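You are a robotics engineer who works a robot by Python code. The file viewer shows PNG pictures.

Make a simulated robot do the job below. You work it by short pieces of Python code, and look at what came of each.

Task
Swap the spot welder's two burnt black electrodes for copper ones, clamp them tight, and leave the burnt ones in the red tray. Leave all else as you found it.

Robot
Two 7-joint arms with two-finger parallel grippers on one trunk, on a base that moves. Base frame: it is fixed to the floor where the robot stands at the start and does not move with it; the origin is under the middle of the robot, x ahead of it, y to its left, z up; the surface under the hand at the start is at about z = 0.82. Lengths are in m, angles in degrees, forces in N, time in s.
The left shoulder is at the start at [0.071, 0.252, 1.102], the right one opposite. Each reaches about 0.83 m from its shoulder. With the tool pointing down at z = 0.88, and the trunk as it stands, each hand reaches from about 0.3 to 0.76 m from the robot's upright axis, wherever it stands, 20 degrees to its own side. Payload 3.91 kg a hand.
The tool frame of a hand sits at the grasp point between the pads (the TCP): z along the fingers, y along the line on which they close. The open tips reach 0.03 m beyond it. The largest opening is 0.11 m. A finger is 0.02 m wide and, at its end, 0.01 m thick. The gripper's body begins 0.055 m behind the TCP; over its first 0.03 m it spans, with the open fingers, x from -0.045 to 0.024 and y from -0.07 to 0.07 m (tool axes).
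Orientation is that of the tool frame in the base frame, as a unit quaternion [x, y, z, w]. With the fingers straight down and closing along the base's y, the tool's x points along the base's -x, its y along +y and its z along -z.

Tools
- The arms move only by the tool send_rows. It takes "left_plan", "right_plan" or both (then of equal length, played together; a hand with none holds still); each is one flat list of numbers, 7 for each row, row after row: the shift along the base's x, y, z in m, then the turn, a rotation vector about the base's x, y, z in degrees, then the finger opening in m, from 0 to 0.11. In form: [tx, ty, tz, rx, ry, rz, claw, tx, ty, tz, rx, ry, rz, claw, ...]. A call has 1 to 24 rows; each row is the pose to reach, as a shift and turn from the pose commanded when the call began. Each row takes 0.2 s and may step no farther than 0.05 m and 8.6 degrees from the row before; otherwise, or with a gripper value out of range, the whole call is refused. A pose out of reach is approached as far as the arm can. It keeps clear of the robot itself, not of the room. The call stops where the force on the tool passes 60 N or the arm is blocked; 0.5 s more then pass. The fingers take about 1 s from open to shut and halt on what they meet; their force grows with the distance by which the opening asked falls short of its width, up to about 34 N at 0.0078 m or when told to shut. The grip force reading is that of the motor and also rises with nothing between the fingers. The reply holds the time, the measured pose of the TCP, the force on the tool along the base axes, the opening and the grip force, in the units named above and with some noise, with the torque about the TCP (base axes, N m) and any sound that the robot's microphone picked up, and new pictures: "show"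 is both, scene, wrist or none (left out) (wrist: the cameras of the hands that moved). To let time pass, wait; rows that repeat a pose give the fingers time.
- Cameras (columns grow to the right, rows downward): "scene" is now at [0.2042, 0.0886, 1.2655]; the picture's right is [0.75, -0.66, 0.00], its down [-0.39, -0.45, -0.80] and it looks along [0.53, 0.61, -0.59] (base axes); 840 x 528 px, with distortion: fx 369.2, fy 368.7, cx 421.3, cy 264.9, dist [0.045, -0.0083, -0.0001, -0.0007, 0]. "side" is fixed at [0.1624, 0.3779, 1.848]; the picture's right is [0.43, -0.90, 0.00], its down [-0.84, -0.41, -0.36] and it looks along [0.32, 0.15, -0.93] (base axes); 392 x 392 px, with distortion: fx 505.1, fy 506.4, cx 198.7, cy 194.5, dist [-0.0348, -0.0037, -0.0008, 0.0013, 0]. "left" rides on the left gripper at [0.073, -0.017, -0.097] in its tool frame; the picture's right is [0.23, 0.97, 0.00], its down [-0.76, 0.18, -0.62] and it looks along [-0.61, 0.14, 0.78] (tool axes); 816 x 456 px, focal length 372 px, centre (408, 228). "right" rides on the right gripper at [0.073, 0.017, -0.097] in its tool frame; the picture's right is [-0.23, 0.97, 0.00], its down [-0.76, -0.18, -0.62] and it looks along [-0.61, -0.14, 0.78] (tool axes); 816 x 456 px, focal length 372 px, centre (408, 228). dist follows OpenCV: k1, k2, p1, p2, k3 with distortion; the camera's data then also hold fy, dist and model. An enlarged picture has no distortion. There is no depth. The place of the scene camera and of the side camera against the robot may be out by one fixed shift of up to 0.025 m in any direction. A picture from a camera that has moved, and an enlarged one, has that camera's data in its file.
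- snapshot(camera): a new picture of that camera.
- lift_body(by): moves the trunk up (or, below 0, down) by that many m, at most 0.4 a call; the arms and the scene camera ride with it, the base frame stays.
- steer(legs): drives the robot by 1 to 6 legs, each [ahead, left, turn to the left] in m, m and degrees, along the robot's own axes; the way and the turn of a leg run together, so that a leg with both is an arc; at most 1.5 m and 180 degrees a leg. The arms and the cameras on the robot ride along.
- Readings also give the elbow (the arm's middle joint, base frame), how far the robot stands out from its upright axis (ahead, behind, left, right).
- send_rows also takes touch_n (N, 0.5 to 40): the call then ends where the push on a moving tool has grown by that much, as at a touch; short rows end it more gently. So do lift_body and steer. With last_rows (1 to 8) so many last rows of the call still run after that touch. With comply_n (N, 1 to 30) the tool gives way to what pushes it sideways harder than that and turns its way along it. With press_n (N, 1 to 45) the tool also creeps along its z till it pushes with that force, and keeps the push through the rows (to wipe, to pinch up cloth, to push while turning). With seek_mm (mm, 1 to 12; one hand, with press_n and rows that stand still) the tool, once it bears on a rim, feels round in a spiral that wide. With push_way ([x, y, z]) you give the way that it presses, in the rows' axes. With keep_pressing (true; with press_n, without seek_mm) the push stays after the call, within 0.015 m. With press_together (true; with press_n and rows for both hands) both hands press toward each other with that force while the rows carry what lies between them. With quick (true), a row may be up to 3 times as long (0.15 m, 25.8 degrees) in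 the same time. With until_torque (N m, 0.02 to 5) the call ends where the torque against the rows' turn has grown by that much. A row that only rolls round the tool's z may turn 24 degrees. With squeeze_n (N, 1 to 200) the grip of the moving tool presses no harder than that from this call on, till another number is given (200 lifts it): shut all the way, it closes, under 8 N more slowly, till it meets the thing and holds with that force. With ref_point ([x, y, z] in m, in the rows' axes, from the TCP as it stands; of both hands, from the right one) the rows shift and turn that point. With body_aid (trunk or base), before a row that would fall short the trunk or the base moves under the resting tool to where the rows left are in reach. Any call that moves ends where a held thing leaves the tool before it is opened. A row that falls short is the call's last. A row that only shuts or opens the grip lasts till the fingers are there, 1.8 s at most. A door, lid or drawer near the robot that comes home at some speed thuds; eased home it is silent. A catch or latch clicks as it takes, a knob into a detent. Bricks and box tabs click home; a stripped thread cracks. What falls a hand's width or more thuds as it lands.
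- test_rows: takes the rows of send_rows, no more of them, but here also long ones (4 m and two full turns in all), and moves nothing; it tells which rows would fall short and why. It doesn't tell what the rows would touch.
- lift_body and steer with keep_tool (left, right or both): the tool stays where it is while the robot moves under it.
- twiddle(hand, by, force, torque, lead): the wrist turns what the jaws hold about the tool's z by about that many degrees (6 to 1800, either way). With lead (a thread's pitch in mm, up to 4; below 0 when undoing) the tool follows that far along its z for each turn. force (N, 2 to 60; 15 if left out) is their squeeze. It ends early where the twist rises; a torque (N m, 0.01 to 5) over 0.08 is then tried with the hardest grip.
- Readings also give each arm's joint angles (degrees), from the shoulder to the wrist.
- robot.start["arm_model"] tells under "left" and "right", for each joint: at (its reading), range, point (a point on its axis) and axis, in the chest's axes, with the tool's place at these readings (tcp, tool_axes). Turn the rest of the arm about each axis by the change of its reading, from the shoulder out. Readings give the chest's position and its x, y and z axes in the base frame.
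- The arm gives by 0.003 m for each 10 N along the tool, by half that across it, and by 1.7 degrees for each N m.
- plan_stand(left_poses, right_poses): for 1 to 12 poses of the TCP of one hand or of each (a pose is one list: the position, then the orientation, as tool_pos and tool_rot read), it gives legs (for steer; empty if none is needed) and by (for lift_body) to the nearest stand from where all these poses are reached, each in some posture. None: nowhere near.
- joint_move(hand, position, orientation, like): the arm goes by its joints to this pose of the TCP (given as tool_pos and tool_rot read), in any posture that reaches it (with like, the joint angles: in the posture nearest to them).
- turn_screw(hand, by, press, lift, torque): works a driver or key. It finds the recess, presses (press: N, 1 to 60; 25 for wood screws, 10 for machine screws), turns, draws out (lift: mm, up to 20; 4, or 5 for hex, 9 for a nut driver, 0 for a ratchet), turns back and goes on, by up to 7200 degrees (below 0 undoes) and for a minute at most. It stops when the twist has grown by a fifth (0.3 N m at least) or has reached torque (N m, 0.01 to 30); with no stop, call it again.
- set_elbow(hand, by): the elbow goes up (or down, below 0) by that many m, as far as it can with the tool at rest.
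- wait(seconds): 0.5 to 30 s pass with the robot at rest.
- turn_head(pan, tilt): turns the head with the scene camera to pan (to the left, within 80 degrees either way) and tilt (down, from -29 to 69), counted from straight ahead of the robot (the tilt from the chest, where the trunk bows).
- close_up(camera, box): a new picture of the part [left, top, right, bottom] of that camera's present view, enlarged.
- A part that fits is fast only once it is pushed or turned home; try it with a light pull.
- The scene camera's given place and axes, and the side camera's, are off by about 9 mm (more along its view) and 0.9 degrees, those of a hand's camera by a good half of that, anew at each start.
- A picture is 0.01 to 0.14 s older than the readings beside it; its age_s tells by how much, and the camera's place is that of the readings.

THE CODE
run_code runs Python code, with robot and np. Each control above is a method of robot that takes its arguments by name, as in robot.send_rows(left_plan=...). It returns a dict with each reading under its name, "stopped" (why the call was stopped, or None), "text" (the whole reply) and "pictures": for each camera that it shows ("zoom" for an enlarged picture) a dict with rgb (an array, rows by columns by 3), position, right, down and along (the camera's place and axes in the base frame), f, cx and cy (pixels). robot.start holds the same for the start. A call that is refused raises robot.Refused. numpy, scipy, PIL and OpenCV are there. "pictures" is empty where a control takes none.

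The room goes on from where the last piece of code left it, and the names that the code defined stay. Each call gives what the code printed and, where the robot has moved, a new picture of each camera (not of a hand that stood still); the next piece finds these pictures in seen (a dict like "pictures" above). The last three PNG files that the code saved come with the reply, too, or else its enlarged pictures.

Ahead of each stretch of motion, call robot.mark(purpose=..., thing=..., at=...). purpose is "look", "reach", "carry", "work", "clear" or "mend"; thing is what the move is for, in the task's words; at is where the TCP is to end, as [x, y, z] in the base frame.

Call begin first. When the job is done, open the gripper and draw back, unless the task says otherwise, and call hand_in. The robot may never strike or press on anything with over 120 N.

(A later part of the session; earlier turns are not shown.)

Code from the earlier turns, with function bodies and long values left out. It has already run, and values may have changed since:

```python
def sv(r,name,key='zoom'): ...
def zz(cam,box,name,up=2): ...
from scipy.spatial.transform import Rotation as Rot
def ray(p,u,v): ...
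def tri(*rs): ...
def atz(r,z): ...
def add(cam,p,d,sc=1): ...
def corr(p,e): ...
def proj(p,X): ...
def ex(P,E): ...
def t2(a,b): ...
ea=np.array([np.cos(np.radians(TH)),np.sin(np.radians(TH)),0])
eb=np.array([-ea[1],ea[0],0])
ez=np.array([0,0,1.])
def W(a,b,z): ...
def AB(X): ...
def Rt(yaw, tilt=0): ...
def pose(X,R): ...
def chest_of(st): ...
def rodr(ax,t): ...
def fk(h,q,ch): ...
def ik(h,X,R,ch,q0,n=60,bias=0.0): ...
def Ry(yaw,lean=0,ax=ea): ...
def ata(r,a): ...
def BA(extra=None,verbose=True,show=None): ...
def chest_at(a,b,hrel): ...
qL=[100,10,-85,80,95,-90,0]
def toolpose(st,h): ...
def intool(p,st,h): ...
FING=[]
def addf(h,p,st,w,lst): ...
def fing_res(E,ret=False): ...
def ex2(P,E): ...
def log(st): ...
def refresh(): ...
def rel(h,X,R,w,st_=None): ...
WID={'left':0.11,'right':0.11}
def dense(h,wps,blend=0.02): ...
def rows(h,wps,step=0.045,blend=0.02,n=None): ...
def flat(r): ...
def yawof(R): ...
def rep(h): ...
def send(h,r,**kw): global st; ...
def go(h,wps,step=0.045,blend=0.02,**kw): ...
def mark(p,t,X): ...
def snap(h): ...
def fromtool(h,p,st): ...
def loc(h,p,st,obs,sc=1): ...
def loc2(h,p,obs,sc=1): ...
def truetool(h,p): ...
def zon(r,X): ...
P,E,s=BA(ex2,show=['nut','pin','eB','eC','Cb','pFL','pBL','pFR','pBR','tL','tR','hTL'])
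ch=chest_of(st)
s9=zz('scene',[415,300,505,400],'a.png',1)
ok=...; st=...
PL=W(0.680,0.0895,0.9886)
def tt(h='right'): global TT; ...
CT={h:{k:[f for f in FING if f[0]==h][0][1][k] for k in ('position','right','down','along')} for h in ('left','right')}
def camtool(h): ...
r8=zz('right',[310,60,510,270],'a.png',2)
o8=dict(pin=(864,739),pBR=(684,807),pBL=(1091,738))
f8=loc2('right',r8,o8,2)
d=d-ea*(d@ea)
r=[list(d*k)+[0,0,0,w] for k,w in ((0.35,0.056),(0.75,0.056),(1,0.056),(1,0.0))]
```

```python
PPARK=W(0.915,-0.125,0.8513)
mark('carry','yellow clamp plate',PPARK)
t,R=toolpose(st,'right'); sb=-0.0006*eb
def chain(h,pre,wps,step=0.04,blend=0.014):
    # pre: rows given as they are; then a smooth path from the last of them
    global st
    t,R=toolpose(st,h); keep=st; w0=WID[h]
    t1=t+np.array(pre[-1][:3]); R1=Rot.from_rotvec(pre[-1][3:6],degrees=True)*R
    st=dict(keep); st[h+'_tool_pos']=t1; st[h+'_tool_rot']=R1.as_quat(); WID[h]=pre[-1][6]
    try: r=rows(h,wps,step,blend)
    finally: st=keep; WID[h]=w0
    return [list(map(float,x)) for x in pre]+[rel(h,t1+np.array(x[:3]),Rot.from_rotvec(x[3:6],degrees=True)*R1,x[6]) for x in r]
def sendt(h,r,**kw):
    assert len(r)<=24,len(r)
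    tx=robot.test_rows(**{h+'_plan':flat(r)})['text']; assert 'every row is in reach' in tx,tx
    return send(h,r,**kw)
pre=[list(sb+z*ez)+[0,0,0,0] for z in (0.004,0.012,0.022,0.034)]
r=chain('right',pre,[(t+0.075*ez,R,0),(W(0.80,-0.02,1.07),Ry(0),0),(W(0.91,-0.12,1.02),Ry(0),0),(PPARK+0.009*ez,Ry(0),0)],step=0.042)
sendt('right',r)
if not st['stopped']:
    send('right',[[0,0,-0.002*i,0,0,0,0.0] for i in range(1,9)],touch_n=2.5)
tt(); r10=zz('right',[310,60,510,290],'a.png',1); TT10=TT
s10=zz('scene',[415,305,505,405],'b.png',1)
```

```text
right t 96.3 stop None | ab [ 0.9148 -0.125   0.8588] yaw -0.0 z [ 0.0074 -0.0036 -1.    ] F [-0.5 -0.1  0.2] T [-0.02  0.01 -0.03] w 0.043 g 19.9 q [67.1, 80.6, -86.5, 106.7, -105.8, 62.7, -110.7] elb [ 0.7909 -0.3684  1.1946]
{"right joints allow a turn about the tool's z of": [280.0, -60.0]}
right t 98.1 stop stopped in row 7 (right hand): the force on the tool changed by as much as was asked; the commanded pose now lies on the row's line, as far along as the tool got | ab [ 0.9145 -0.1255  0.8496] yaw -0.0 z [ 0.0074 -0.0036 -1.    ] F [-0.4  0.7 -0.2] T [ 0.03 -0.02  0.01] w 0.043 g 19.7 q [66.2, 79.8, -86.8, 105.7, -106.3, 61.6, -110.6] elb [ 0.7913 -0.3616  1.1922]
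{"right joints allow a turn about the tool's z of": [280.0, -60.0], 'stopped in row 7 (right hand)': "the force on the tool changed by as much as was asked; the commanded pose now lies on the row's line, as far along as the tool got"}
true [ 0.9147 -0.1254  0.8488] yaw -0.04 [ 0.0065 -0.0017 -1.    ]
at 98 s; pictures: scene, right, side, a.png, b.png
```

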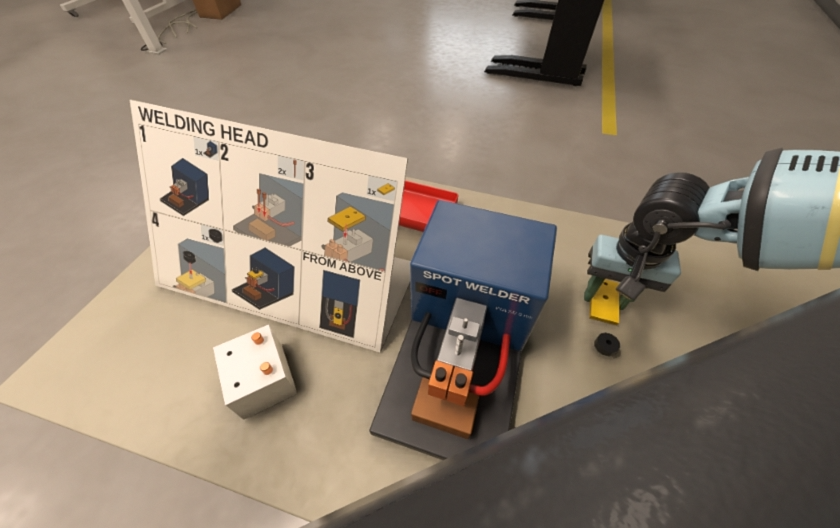

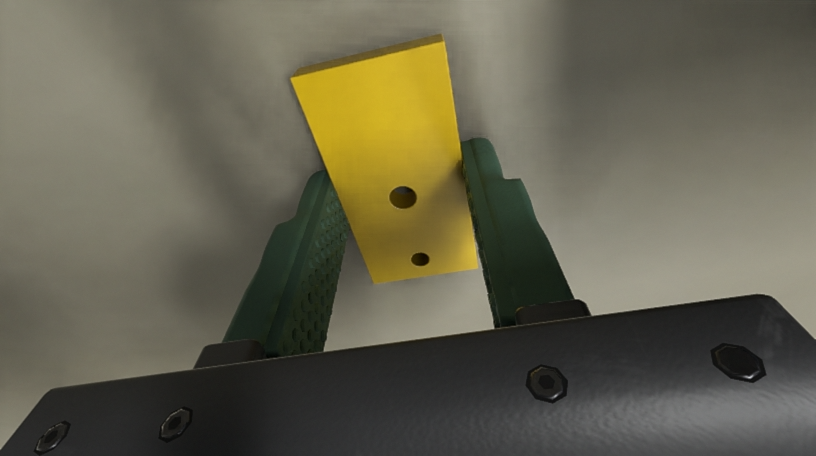

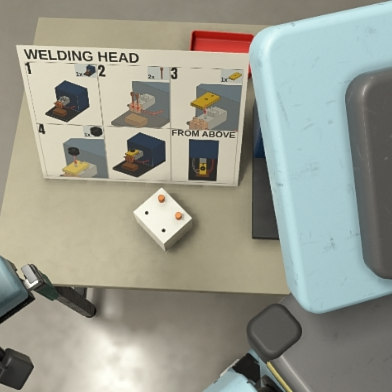

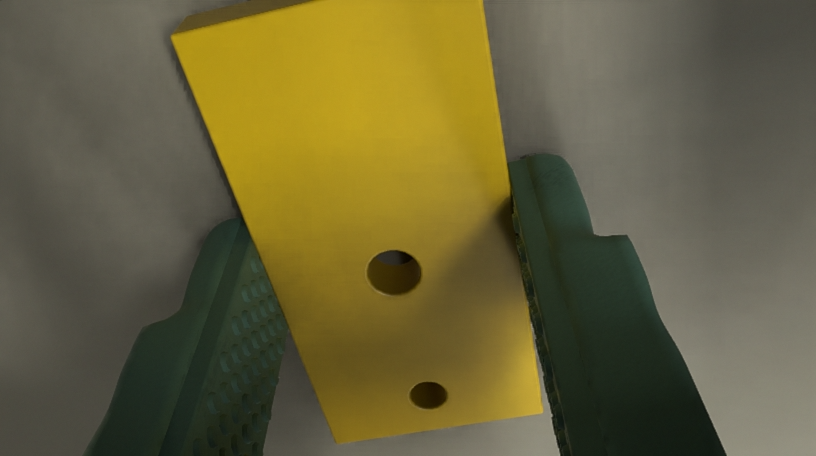

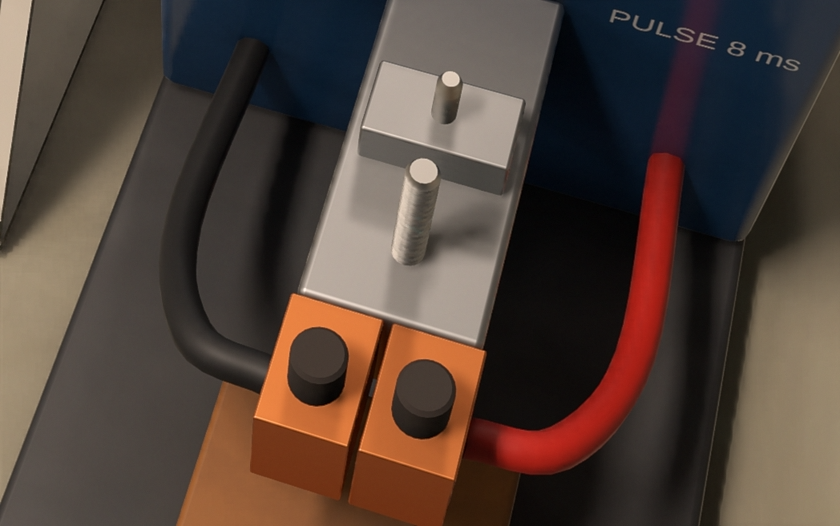

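```python
f10=loc2('scene',s10,dict(pin=(450,79),hTL=(256,417),hTR=(455,477)))
c=corr(s10,E['scene'])
bL=atz(ray(c,319,350),0.962+f10[2])-f10; bR=atz(ray(c,425,384),0.962+f10[2])-f10; print(AB(bL),AB(bR))
add('scene',s10,dict(pin=(450,79),hTL=(256,417),hTR=(455,477),stud=(423,171),bL=(319,350),bR=(425,384),kL=(293,294),kR=(487,351)))
EL=W(0.6465,0.1018,0.976); ER=W(0.6465,0.0777,0.976)
t,R=toolpose(st,'right')
mark('reach','left burnt electrode',EL)
r=chain('right',[[0,0,0,0,0,0,0.056]],[(t+0.04*ez,R,0.056),(W(0.90,-0.11,1.03),Ry(-22),0.03),(W(0.80,-0.02,1.065),Ry(-45),0.024),(W(0.655,0.098,1.06),Ry(-73),0.024),(EL+0.03*ez,Ry(-75),0.024)],step=0.044)
sendt('right',r); tt()
r11=zz('right',[330,80,490,230],'a.png',2)
```

```text
loc2 offset ab [ 0.0001 -0.0004 -0.0015] rot [-0.0433 -0.0249  0.1276] res 1.2
[0.647  0.1021 0.962 ] [0.6466 0.0781 0.962 ]
right t 102.0 stop None | ab [0.6468 0.1016 1.0072] yaw -75.4 z [ 0.003   0.0026 -1.    ] F [-1.4  0.3 -0.5] T [-0.01  0.04 -0.02] w 0.0234 g 0.0 q [82.6, 37.0, -81.4, 137.2, -102.7, 98.9, 32.8] elb [ 0.8503 -0.1224  1.154 ]
{"right joints allow a turn about the tool's z of": [140.0, -200.0]}
true [0.6481 0.1032 1.0067] yaw -75.39 [ 0.003   0.0039 -1.    ]
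at 102 s; pictures: scene, right, side, a.png
```

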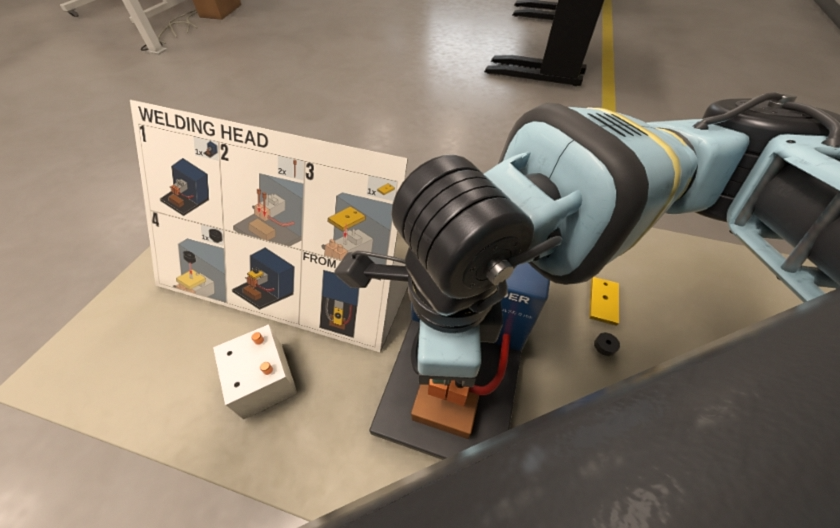

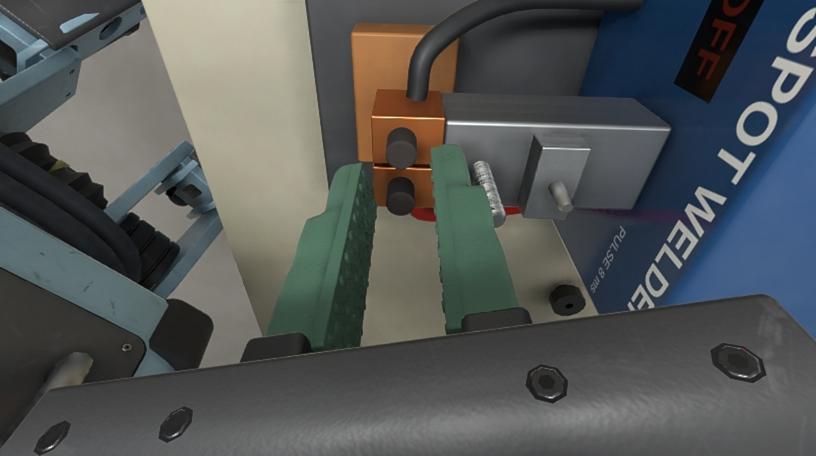

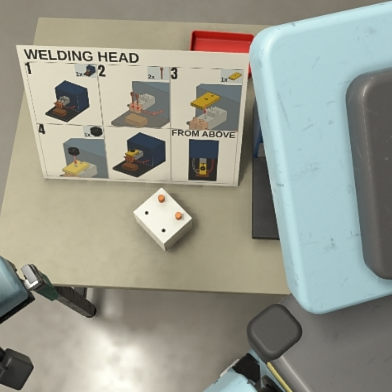

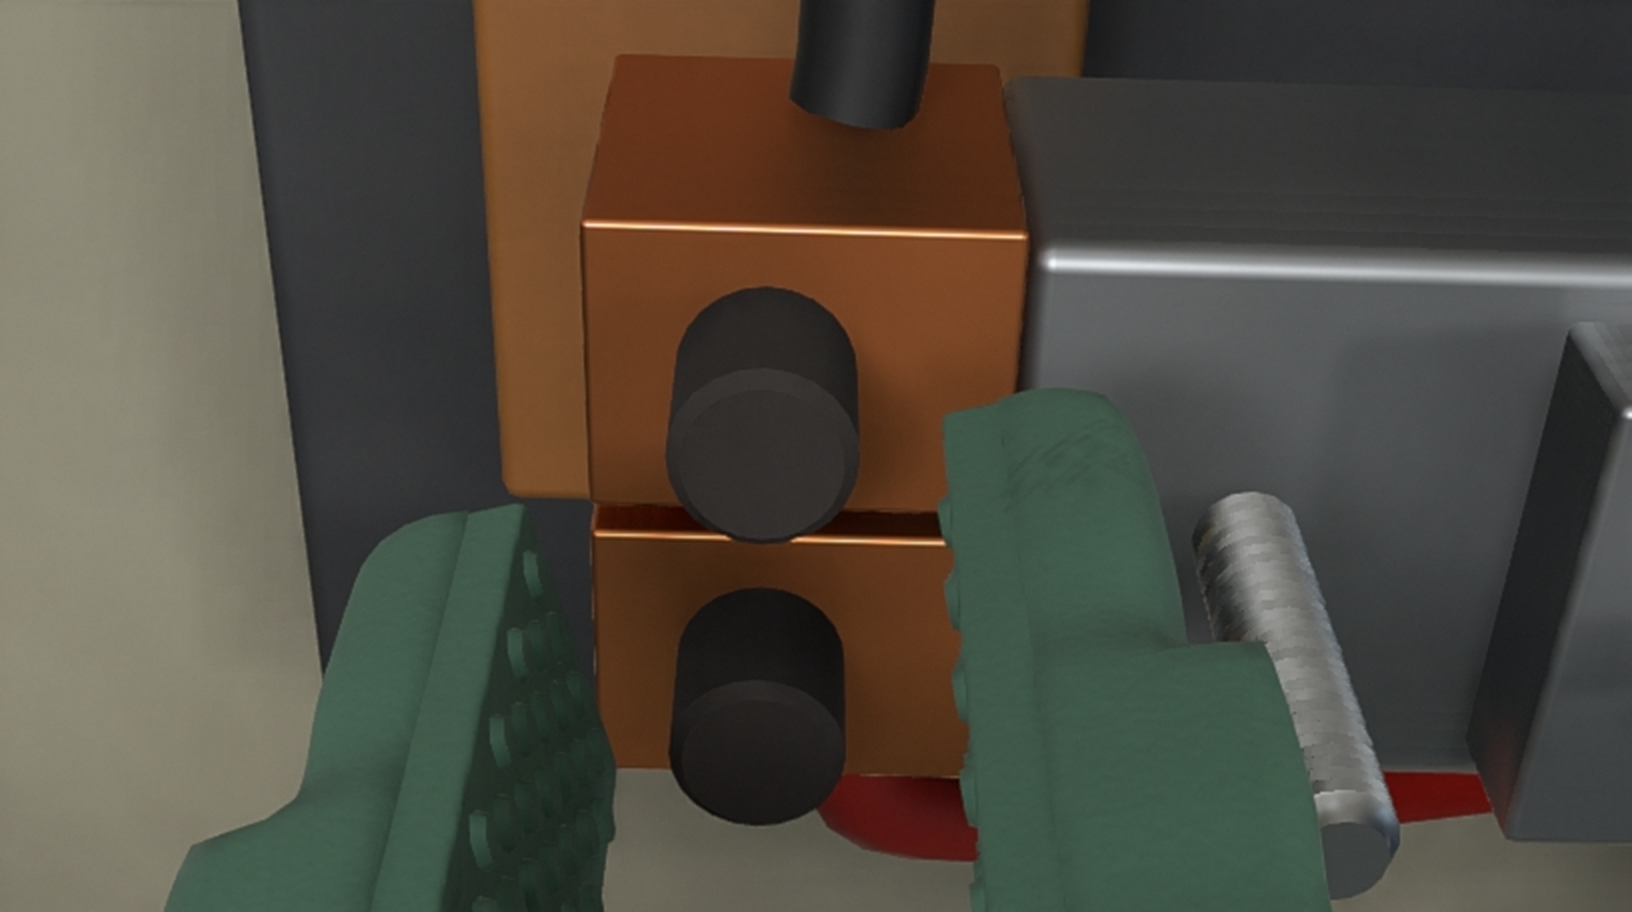

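```python
o11=dict(bL=(762,464),bR=(757,761),hTL=(581,222),kL=(1029,235),hBL=(616,55),stud=(1348,860))
add('right',r11,o11,2)
addf('right',r11,st,0.0234,[(1,-1,524/2,503/2),(1,1,943/2,413/2),(-1,-1,616/2,770/2)]); refresh()
def ex3(P,E):
    r=ex2(P,E)+[(P['bL'][2]-P['bR'][2])/0.0002,(P['kL'][2]-P['hTL'][2])/0.0002,(P['kR'][2]-P['hTL'][2])/0.0002]+list((P['stud']-P['nut'])[:2]/0.0002)
    return r
P,E,s=BA(ex3,show=['stud','pin','eB','eC','Cb','bL','bR','hTL','tL','pFL','A']); G=fing_res(E,True)[0]; print(G)
f11=loc2('right',r11,o11,2)
tgt=P['bL']+f11; tgt[2]=P['hTL'][2]+f11[2]+G[2]+0.003
d=tgt-(TT[0]+TT[1].apply([0,0,0.02])*[1,1,0]); print(AB(tgt),AB(d))
```

```text
cost 65.1 520 worst left ('Cb', 186.0, 213.0) 2.0
scene [-0.0004  0.0078  0.0121] [ 0.3395  0.2549 -0.2176] sd [0.0011 0.0018 0.0016]
side [ 0.0081 -0.0012  0.0082] [-0.2791 -0.0221  0.2029] sd [0.0035 0.0036 0.0023]
left [-0.0043  0.0073 -0.0033] [ 0.0199 -0.3548  0.0783] sd [0.0003 0.0013 0.0016]
right [0.003  0.0002 0.0068] [ 0.1129 -0.441  -0.223 ] sd [0.0002 0.0013 0.0016]
A ab [0.6164 0.421  0.8885] [0.0005 0.0006 0.0021]
Cb ab [0.6086 0.3042 0.8253] [0.0005 0.0005 0.0022]
bL ab [0.6468 0.1023 0.9638] [0.0003 0.0003 0.0021]
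bR ab [0.6466 0.0784 0.9638] [0.0003 0.0003 0.0021]
eB ab [0.6444 0.3664 0.9027] [0.0005 0.0005 0.0021]
eC ab [0.6095 0.3305 0.9028] [0.0005 0.0005 0.0021]
hTL ab [0.634  0.1126 0.9491] [0.0002 0.0002 0.002 ]
pFL ab [0.6368 0.1116 0.9731] [0.0003 0.0002 0.002 ]
pin ab [0.7126 0.0897 0.979 ] [0.0003 0.0002 0.002 ]
stud ab [0.6828 0.0898 0.9892] [0.0003 0.0002 0.002 ]
tL ab [0.6467 0.102  0.8887] [0.0007 0.0005 0.0021]
[0.0097 0.0005 0.0238]
loc2 offset ab [0.0006 0.0007 0.0007] rot [-0.0344  0.0383  0.0329] res 0.8
[0.6474 0.103  0.9766] [-0.0008 -0.0003 -0.0301]
at 102 s; pictures: none, as the robot has not moved
```

```python
def down_grip(d,w,sq=20,ks=(0.35,0.75,1)):
    r=[list(d*k)+[0,0,0,w] for k in ks]+[list(d)+[0,0,0,0.0]]
    send('right',r,squeeze_n=sq); return tt()
TTbL=down_grip(d,0.024)
r12=zz('right',[330,100,490,250],'a.png',1); st12=st
t,R=toolpose(st,'right')
def RT(lean,yaw=-90): return Ry(yaw,lean)
TIP=0.0875
tip1=W(1.045,0.285,0.832); Rtr=RT(27); TR1=tip1-Rtr.apply([0,0,TIP]); print(AB(TR1))
pre=[[0,0,z,0,0,0,0] for z in (0.006,0.02,0.04,0.065)]
r=chain('right',pre,[(t+0.145*ez,R,0),(W(0.85,0.11,1.125),RT(5,-85),0),(W(1.01,0.17,1.10),RT(20),0),(TR1+0.09*ez,Rtr,0)],step=0.042,blend=0.02)
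print(len(r),robot.test_rows(right_plan=flat(r))['text'])
print(robot.test_rows(right_plan=flat(r+[rel('right',TR1,Rtr,0)]))['text'])
print(np.array([AB(t+np.array(x[:3])+(Rot.from_rotvec(x[3:6],degrees=True)*R).apply([0,0,TIP])) for x in r]))
```

```text
right t 104.0 stop None | ab [0.6444 0.1022 0.9753] yaw -75.3 z [ 0.003   0.0026 -1.    ] F [-0.2 -0.6 -0.8] T [-0.06 -0.01  0.  ] w 0.0118 g 19.4 q [79.3, 37.3, -84.5, 136.1, -108.4, 96.8, 31.5] elb [ 0.8476 -0.1313  1.1402]
{"right joints allow a turn about the tool's z of": [140.0, -210.0]}
true [0.6462 0.1022 0.9769] yaw -75.29 [ 0.0001  0.003  -1.    ]
[1.045  0.2453 0.91  ]
20 every row is in reach
every row is in reach
[[0.6446 0.1024 0.8938]
 [0.6446 0.1024 0.9078]
 [0.6446 0.1024 0.9278]
 [0.6446 0.1024 0.9528]
 [0.6446 0.1024 0.9694]
 [0.6452 0.1025 1.002 ]
 [0.6593 0.1035 1.0295]
 [0.697  0.1063 1.034 ]
 [0.7383 0.1094 1.035 ]
 [0.7797 0.1124 1.036 ]
 [0.8211 0.1158 1.037 ]
 [0.8613 0.125  1.0357]
 [0.8998 0.1435 1.0309]
 [0.9382 0.1633 1.026 ]
 [0.9765 0.183  1.0213]
 [1.0079 0.2047 1.0101]
 [1.0226 0.2308 0.9829]
 [1.0338 0.2579 0.9524]
 [1.0413 0.276  0.9321]
 [1.045  0.285  0.922 ]]
at 104 s; pictures: scene, right, side, a.png
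```

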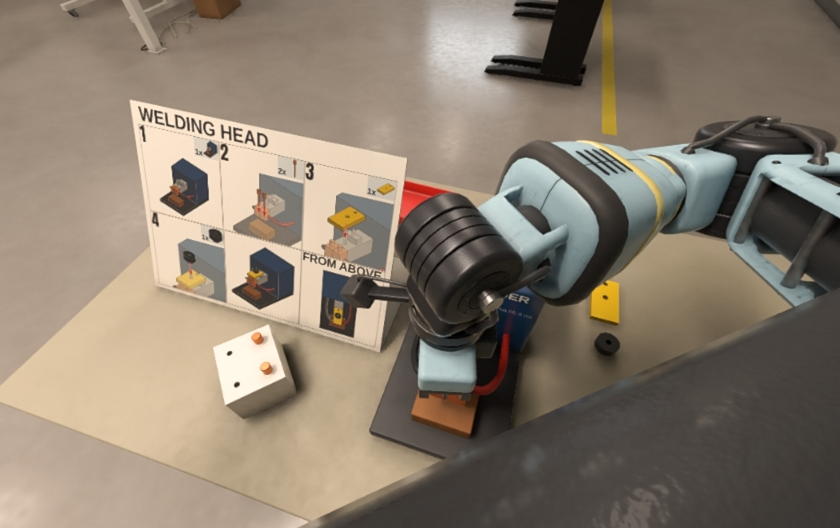

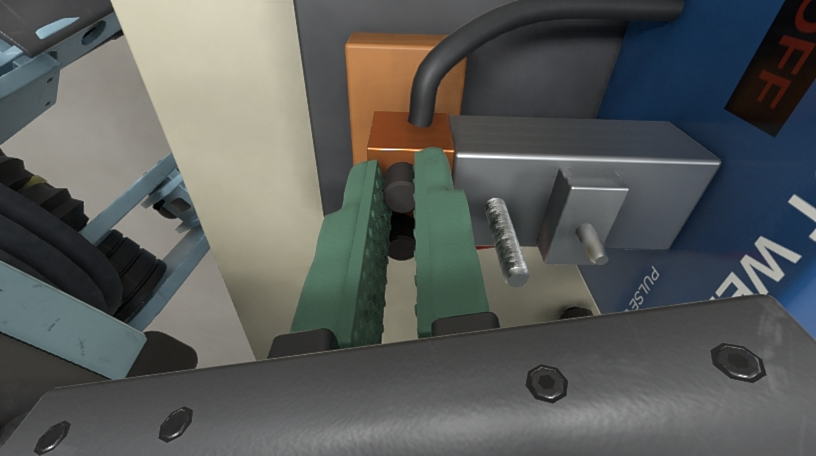

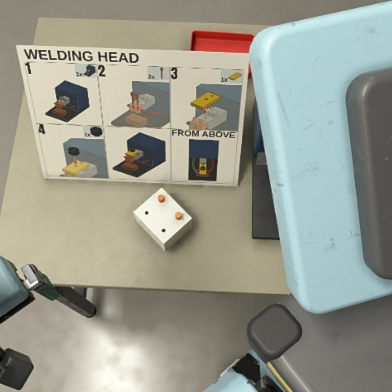

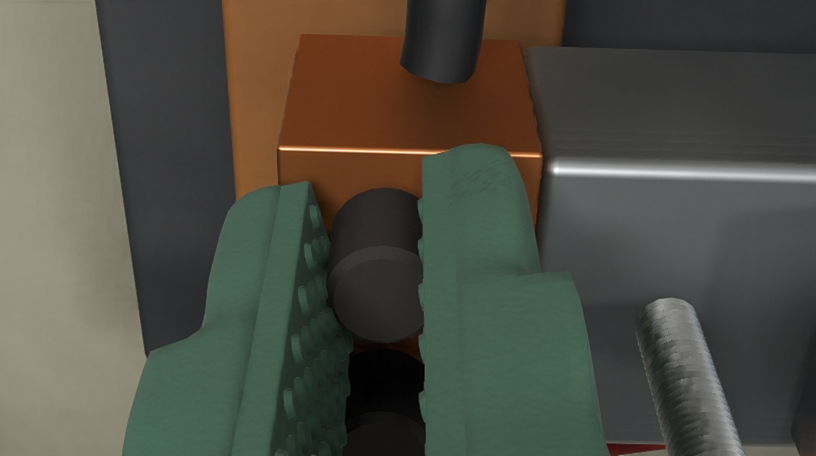

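```python
mark('carry','left burnt electrode',TR1)
send('right',r); tt()
r13=zz('right',[300,30,520,230],'a.png',1)
```

```text
right t 108.5 stop None | ab [1.048  0.2455 0.9994] yaw -89.5 z [ 0.0006  0.4515 -0.8923] F [ 0.2 -0.1  0. ] T [ 0.02  0.04 -0.01] w 0.0118 g 20.0 q [87.3, 28.8, -70.5, 46.6, -91.4, 68.5, -38.5] elb [ 0.8462 -0.0743  1.1782]
{"right joints allow a turn about the tool's z of": [210.0, -130.0]}
true [1.0485 0.246  1.0007] yaw -89.53 [ 0.0004  0.4521 -0.892 ]
at 108 s; pictures: scene, right, side, a.png
```

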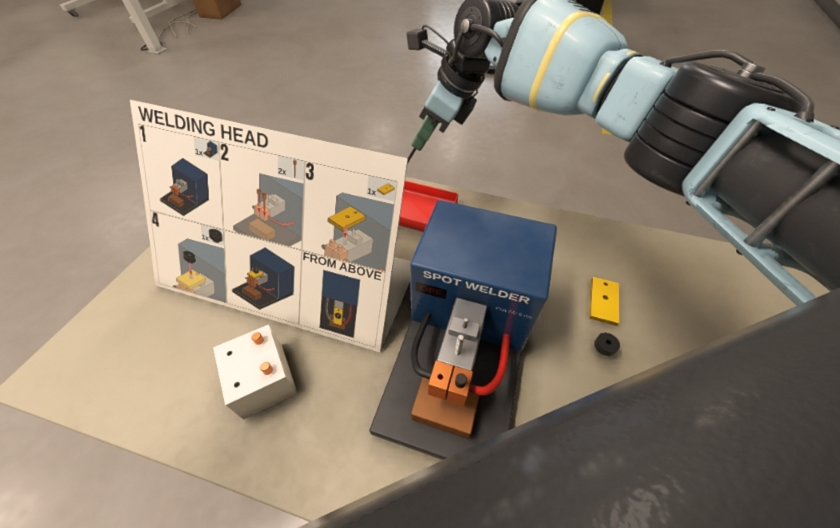

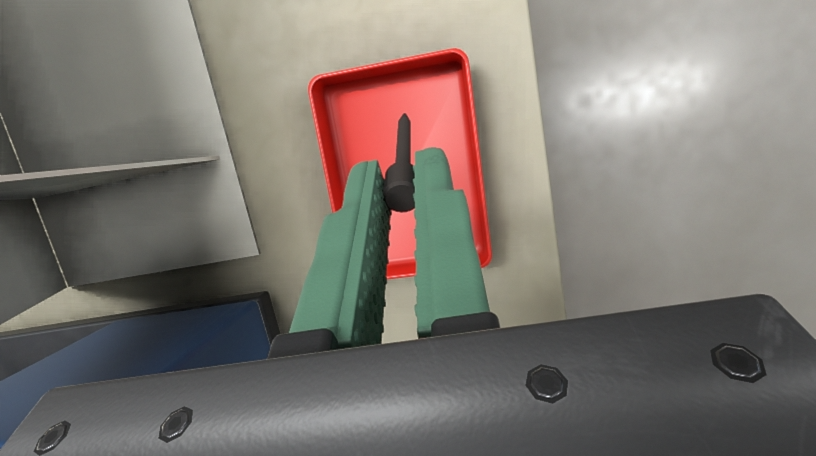

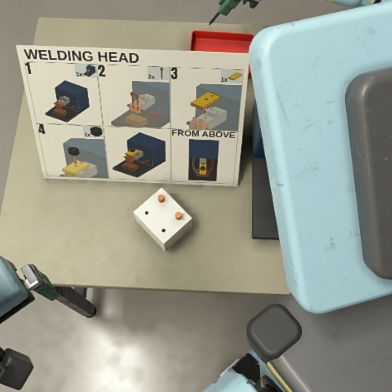

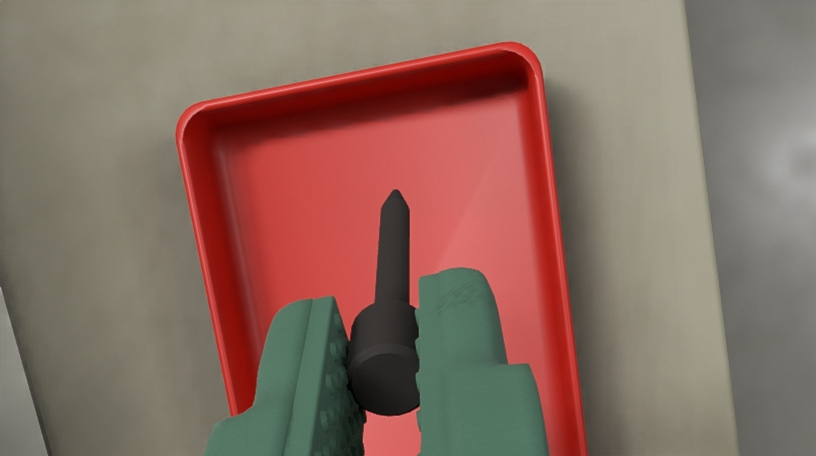

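```python
c=corr(seen['right'],E['right'])
cs=np.array([AB(atz(ray(c,u,v),0.856)) for u,v in ((306,77),(467,46),(495,265))]); print(cs)
ctool=corr(dict(r13,**CT['right']),E['right']); o,dd=ray(ctool,396,191); print('tip in tool',o+dd*(TIP-o[2])/dd[2])
s11=zz('scene',[415,305,505,405],'b.png',1)
assert abs(cs[0,0]-0.975)<0.015 and abs(cs[1,1]-0.333)<0.015
sendt('right',rows('right',[(TR1+0.003*ez,Rtr,0)],step=0.025)); tt()
print('tip',AB(TT[0]+TT[1].apply([0,0,TIP])))
r14=zz('right',[300,30,520,230],'a.png',1)
```

```text
[[0.9807 0.3292 0.856 ]
 [1.0887 0.3245 0.856 ]
 [1.0845 0.1782 0.856 ]]
tip in tool [-0.0006 -0.0004  0.0875]
right t 110.0 stop None | ab [1.0427 0.2451 0.9151] yaw -90.1 z [ 0.0007  0.4613 -0.8872] F [ 0.4 -0.4  0.3] T [0.01 0.03 0.03] w 0.0118 g 19.6 q [80.3, 25.1, -70.3, 39.1, -90.9, 60.8, -44.6] elb [ 0.8309 -0.0611  1.1397]
{"right joints allow a turn about the tool's z of": [210.0, -120.0]}
true [1.0435 0.2452 0.9145] yaw -90.10 [ 0.0018  0.4596 -0.8881]
tip [1.0437 0.2855 0.8368]
at 110 s; pictures: scene, right, side, b.png, a.png
```

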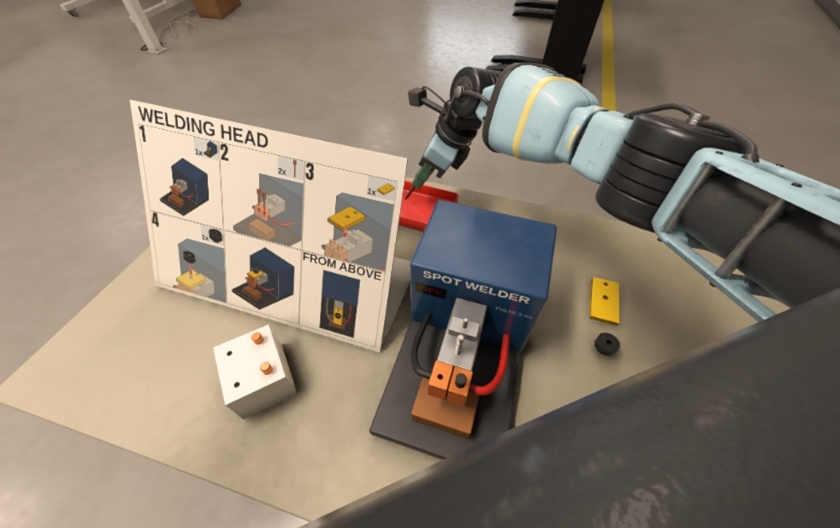

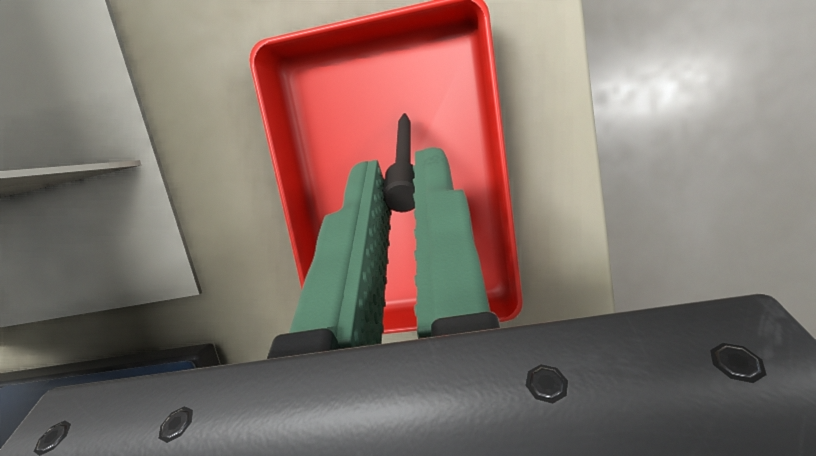

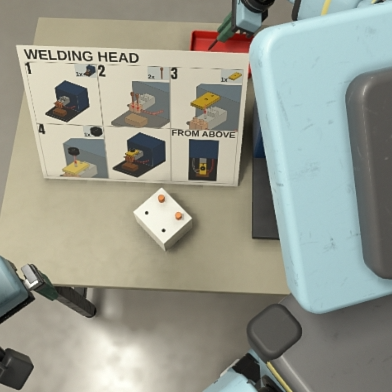

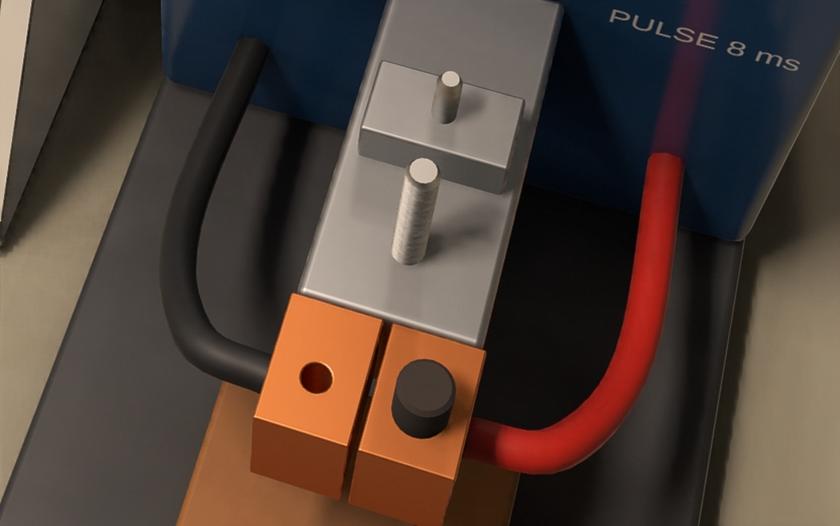

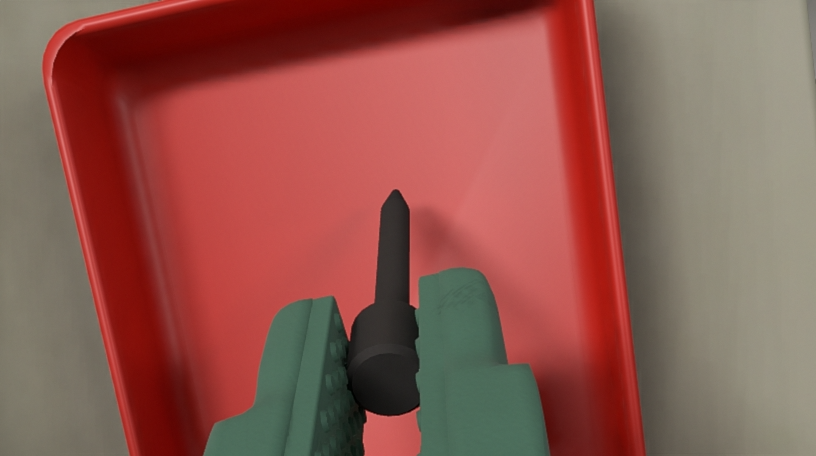

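```python
send('right',[[0,0,-0.004,0,0,0,0],[0,0,-0.006,0,0,0,0],[0,0,-0.006,0,0,0,0.024]]); tt()
r15=zz('right',[250,0,550,340],'a.png',1)
```

```text
right t 110.9 stop None | ab [1.0437 0.2452 0.9083] yaw -90.4 z [-0.0067  0.4561 -0.8899] F [ 0.2  0.7 -0.4] T [0.02 0.03 0.02] w 0.0238 g 0.1 q [80.2, 23.8, -70.0, 36.3, -90.4, 60.9, -46.4] elb [ 0.8287 -0.0547  1.1381]
{"right joints allow a turn about the tool's z of": [210.0, -120.0]}
true [1.0444 0.246  0.9067] yaw -90.39 [-0.0067  0.4585 -0.8887]
at 111 s; pictures: scene, right, side, a.png
```

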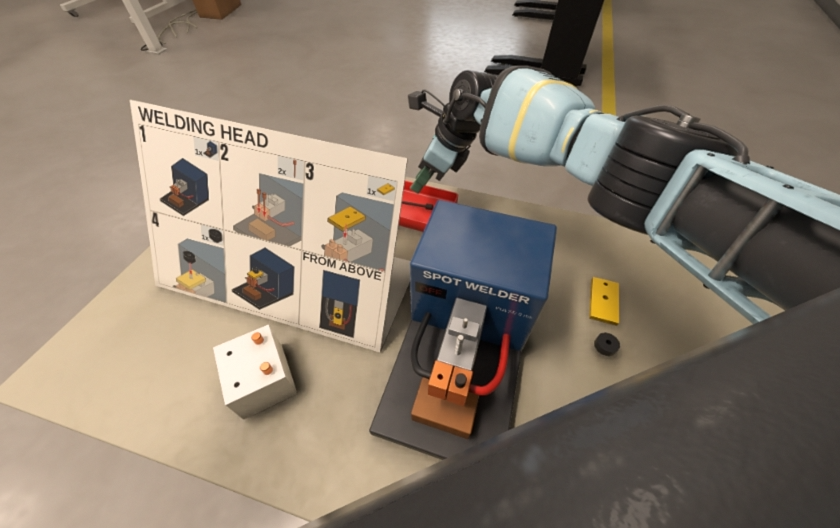

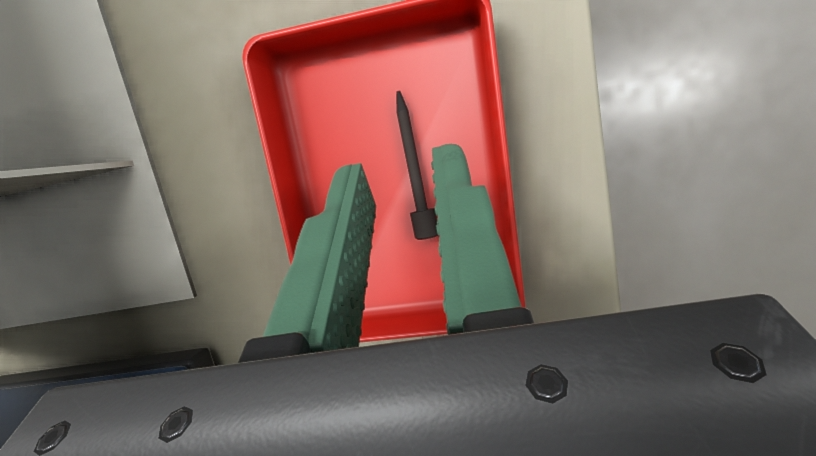

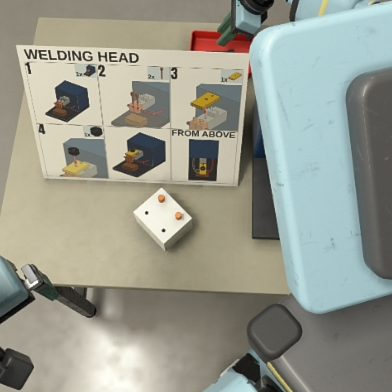

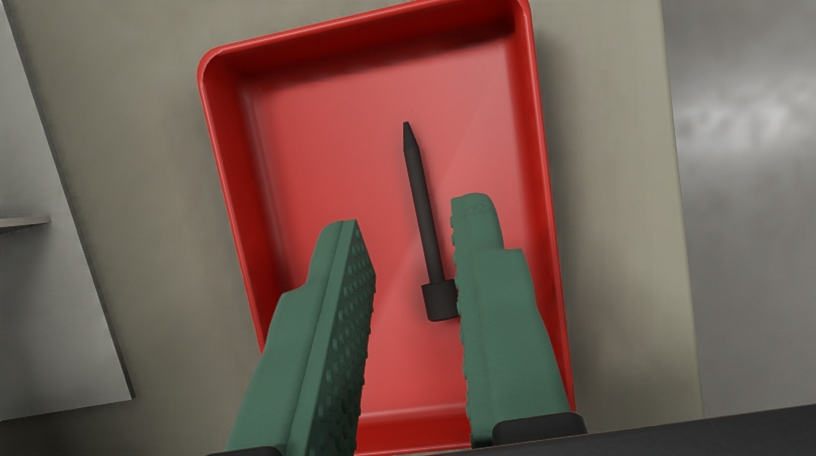

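```python
ER=P['bR'].copy(); ER[2]=0.9765
mark('reach','right burnt electrode',ER)
go('right',[(W(1.025,0.19,1.05),RT(18),0.024),(W(0.88,0.10,1.085),RT(4,-96),0.024),(W(0.65,0.078,1.07),Ry(-105),0.024),(ER+0.028*ez,Ry(-105),0.024)],step=0.044,blend=0.018)
tt(); r16=zz('right',[330,60,490,220],'a.png',2)
print({n:(2*proj(corr(r16,E['right']),P[n])).round() for n in ('bR','hTL','kL','hTR','kR','stud')})
```

```text
right t 114.7 stop None | ab [0.6467 0.0784 1.0038] yaw -104.9 z [ 0.0072  0.0035 -1.    ] F [-0.4 -0.2 -0.4] T [ 0.04 -0.03  0.  ] w 0.0238 g 0.1 q [84.3, 40.9, -84.7, 141.3, -103.2, 96.5, 63.3] elb [ 0.8555 -0.1467  1.1673]
{"right joints allow a turn about the tool's z of": [110.0, -240.0]}
true [0.6485 0.0802 1.002 ] yaw -104.93 [ 0.0081  0.0022 -1.    ]
{'bR': array([763., 606.]), 'hTL': array([361., 183.]), 'kL': array([754., -44.]), 'hTR': array([694., 692.]), 'kR': array([1045.,  532.]), 'stud': array([1256.,  381.])}
at 115 s; pictures: scene, right, side, a.png
```

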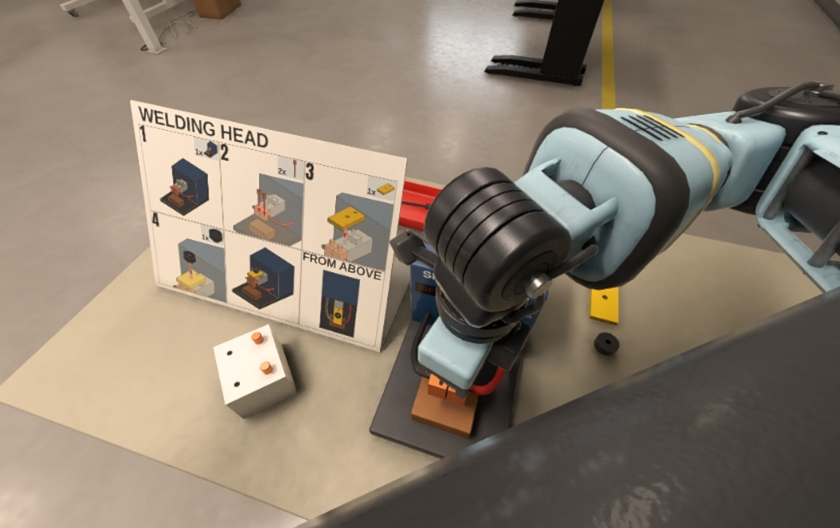

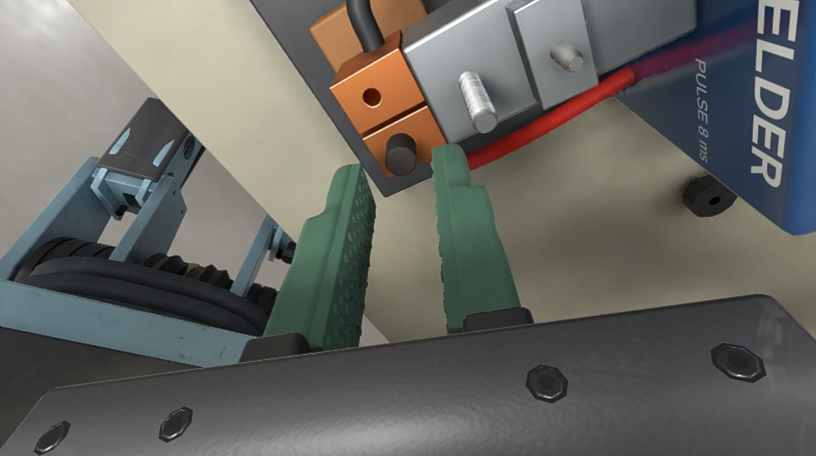

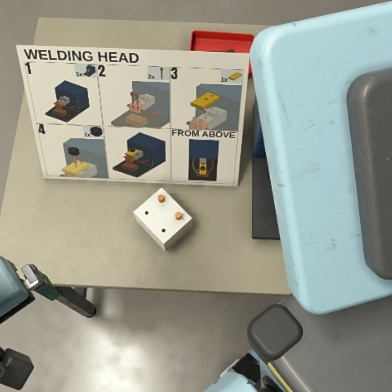

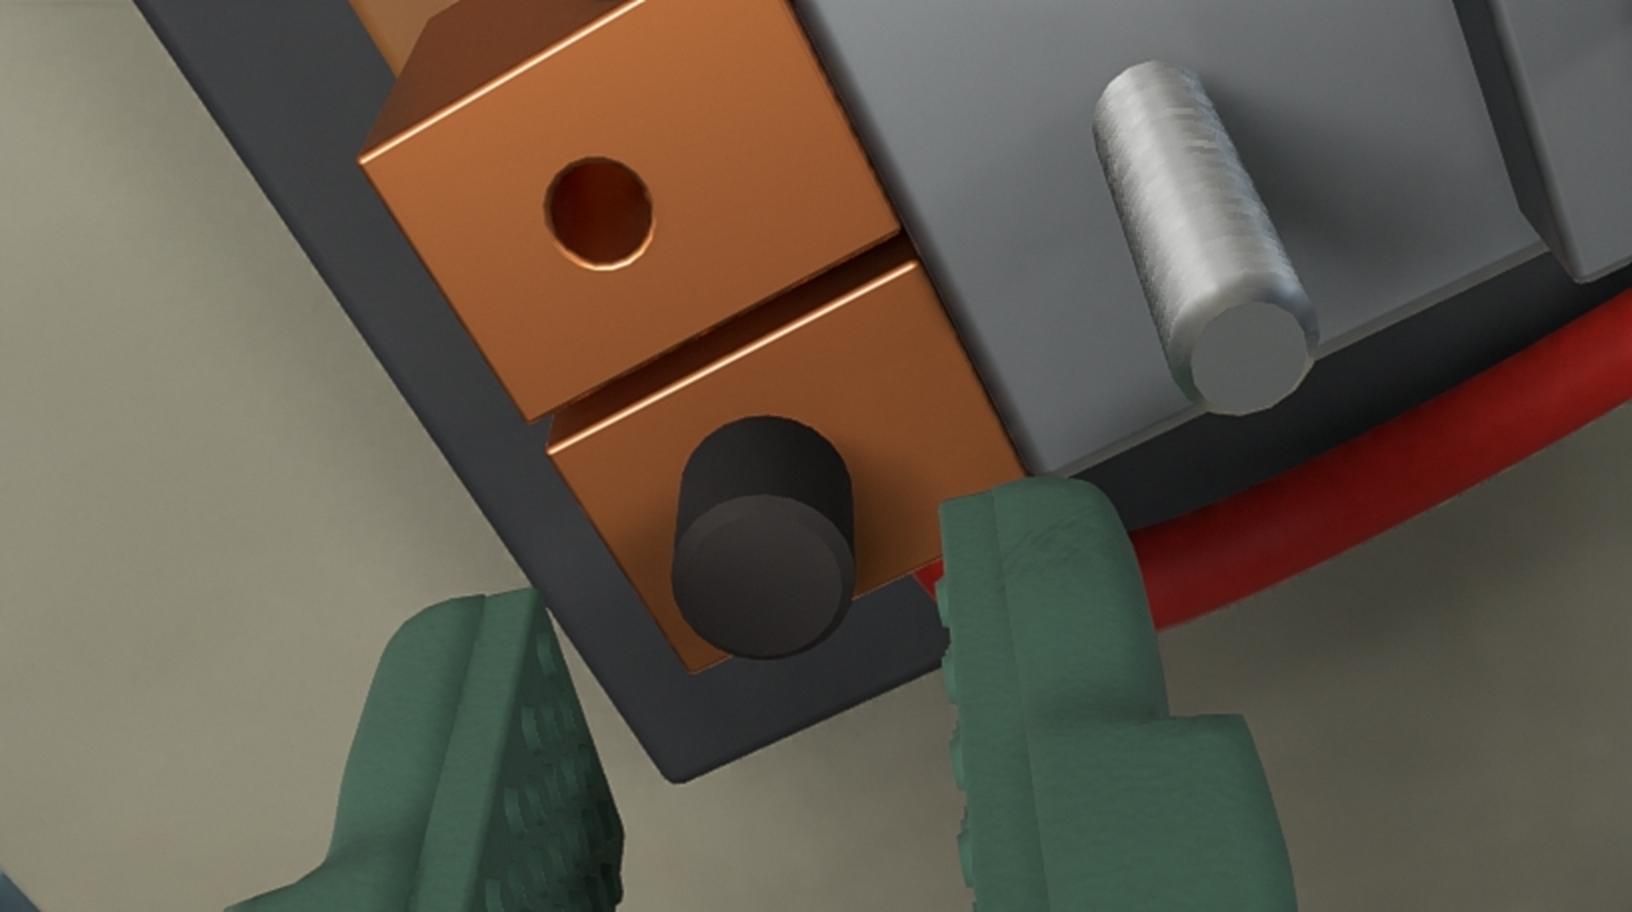

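```python
o16=dict(bR=(762,586),hTL=(357,160),hTR=(693,675),stud=(1250,357))
f16=loc2('right',r16,o16,2)
add('right',r16,dict(o16,oL=(600,213)),2); add('scene',s11,dict(oL=(316,378)))
print('holeL',AB(atz(ray(corr(r16,E['right']),300,106.5),P['hTL'][2]+f16[2])-f16))
tgt=P['bR']+f16; tgt[2]=P['hTL'][2]+f16[2]+G[2]+0.003
d=tgt-(TT[0]+TT[1].apply([0,0,0.02])*[1,1,0]); print(AB(tgt),AB(d))
assert np.linalg.norm(d[:2])<0.004
TTbR=down_grip(d,0.024)
r17=zz('right',[330,100,490,250],'a.png',1)
```

```text
loc2 offset ab [ 0.0003  0.001  -0.0009] rot [ 0.068 -0.105 -0.   ] res 1.1
holeL [0.6467 0.1019 0.9491]
[0.6469 0.0794 0.975 ] [-0.0017 -0.0008 -0.027 ]
right t 116.4 stop None | ab [0.6456 0.0778 0.9779] yaw -104.7 z [ 0.0072  0.0035 -1.    ] F [ 0.2 -0.5  0.5] T [ 0.01  0.04 -0.01] w 0.0119 g 19.7 q [82.3, 41.2, -88.4, 140.6, -108.2, 94.3, 62.7] elb [ 0.856  -0.1522  1.1549]
{"right joints allow a turn about the tool's z of": [110.0, -240.0]}
true [0.6457 0.0776 0.9773] yaw -104.89 [ 0.0083  0.0035 -1.    ]
at 116 s; pictures: scene, right, side, a.png
```

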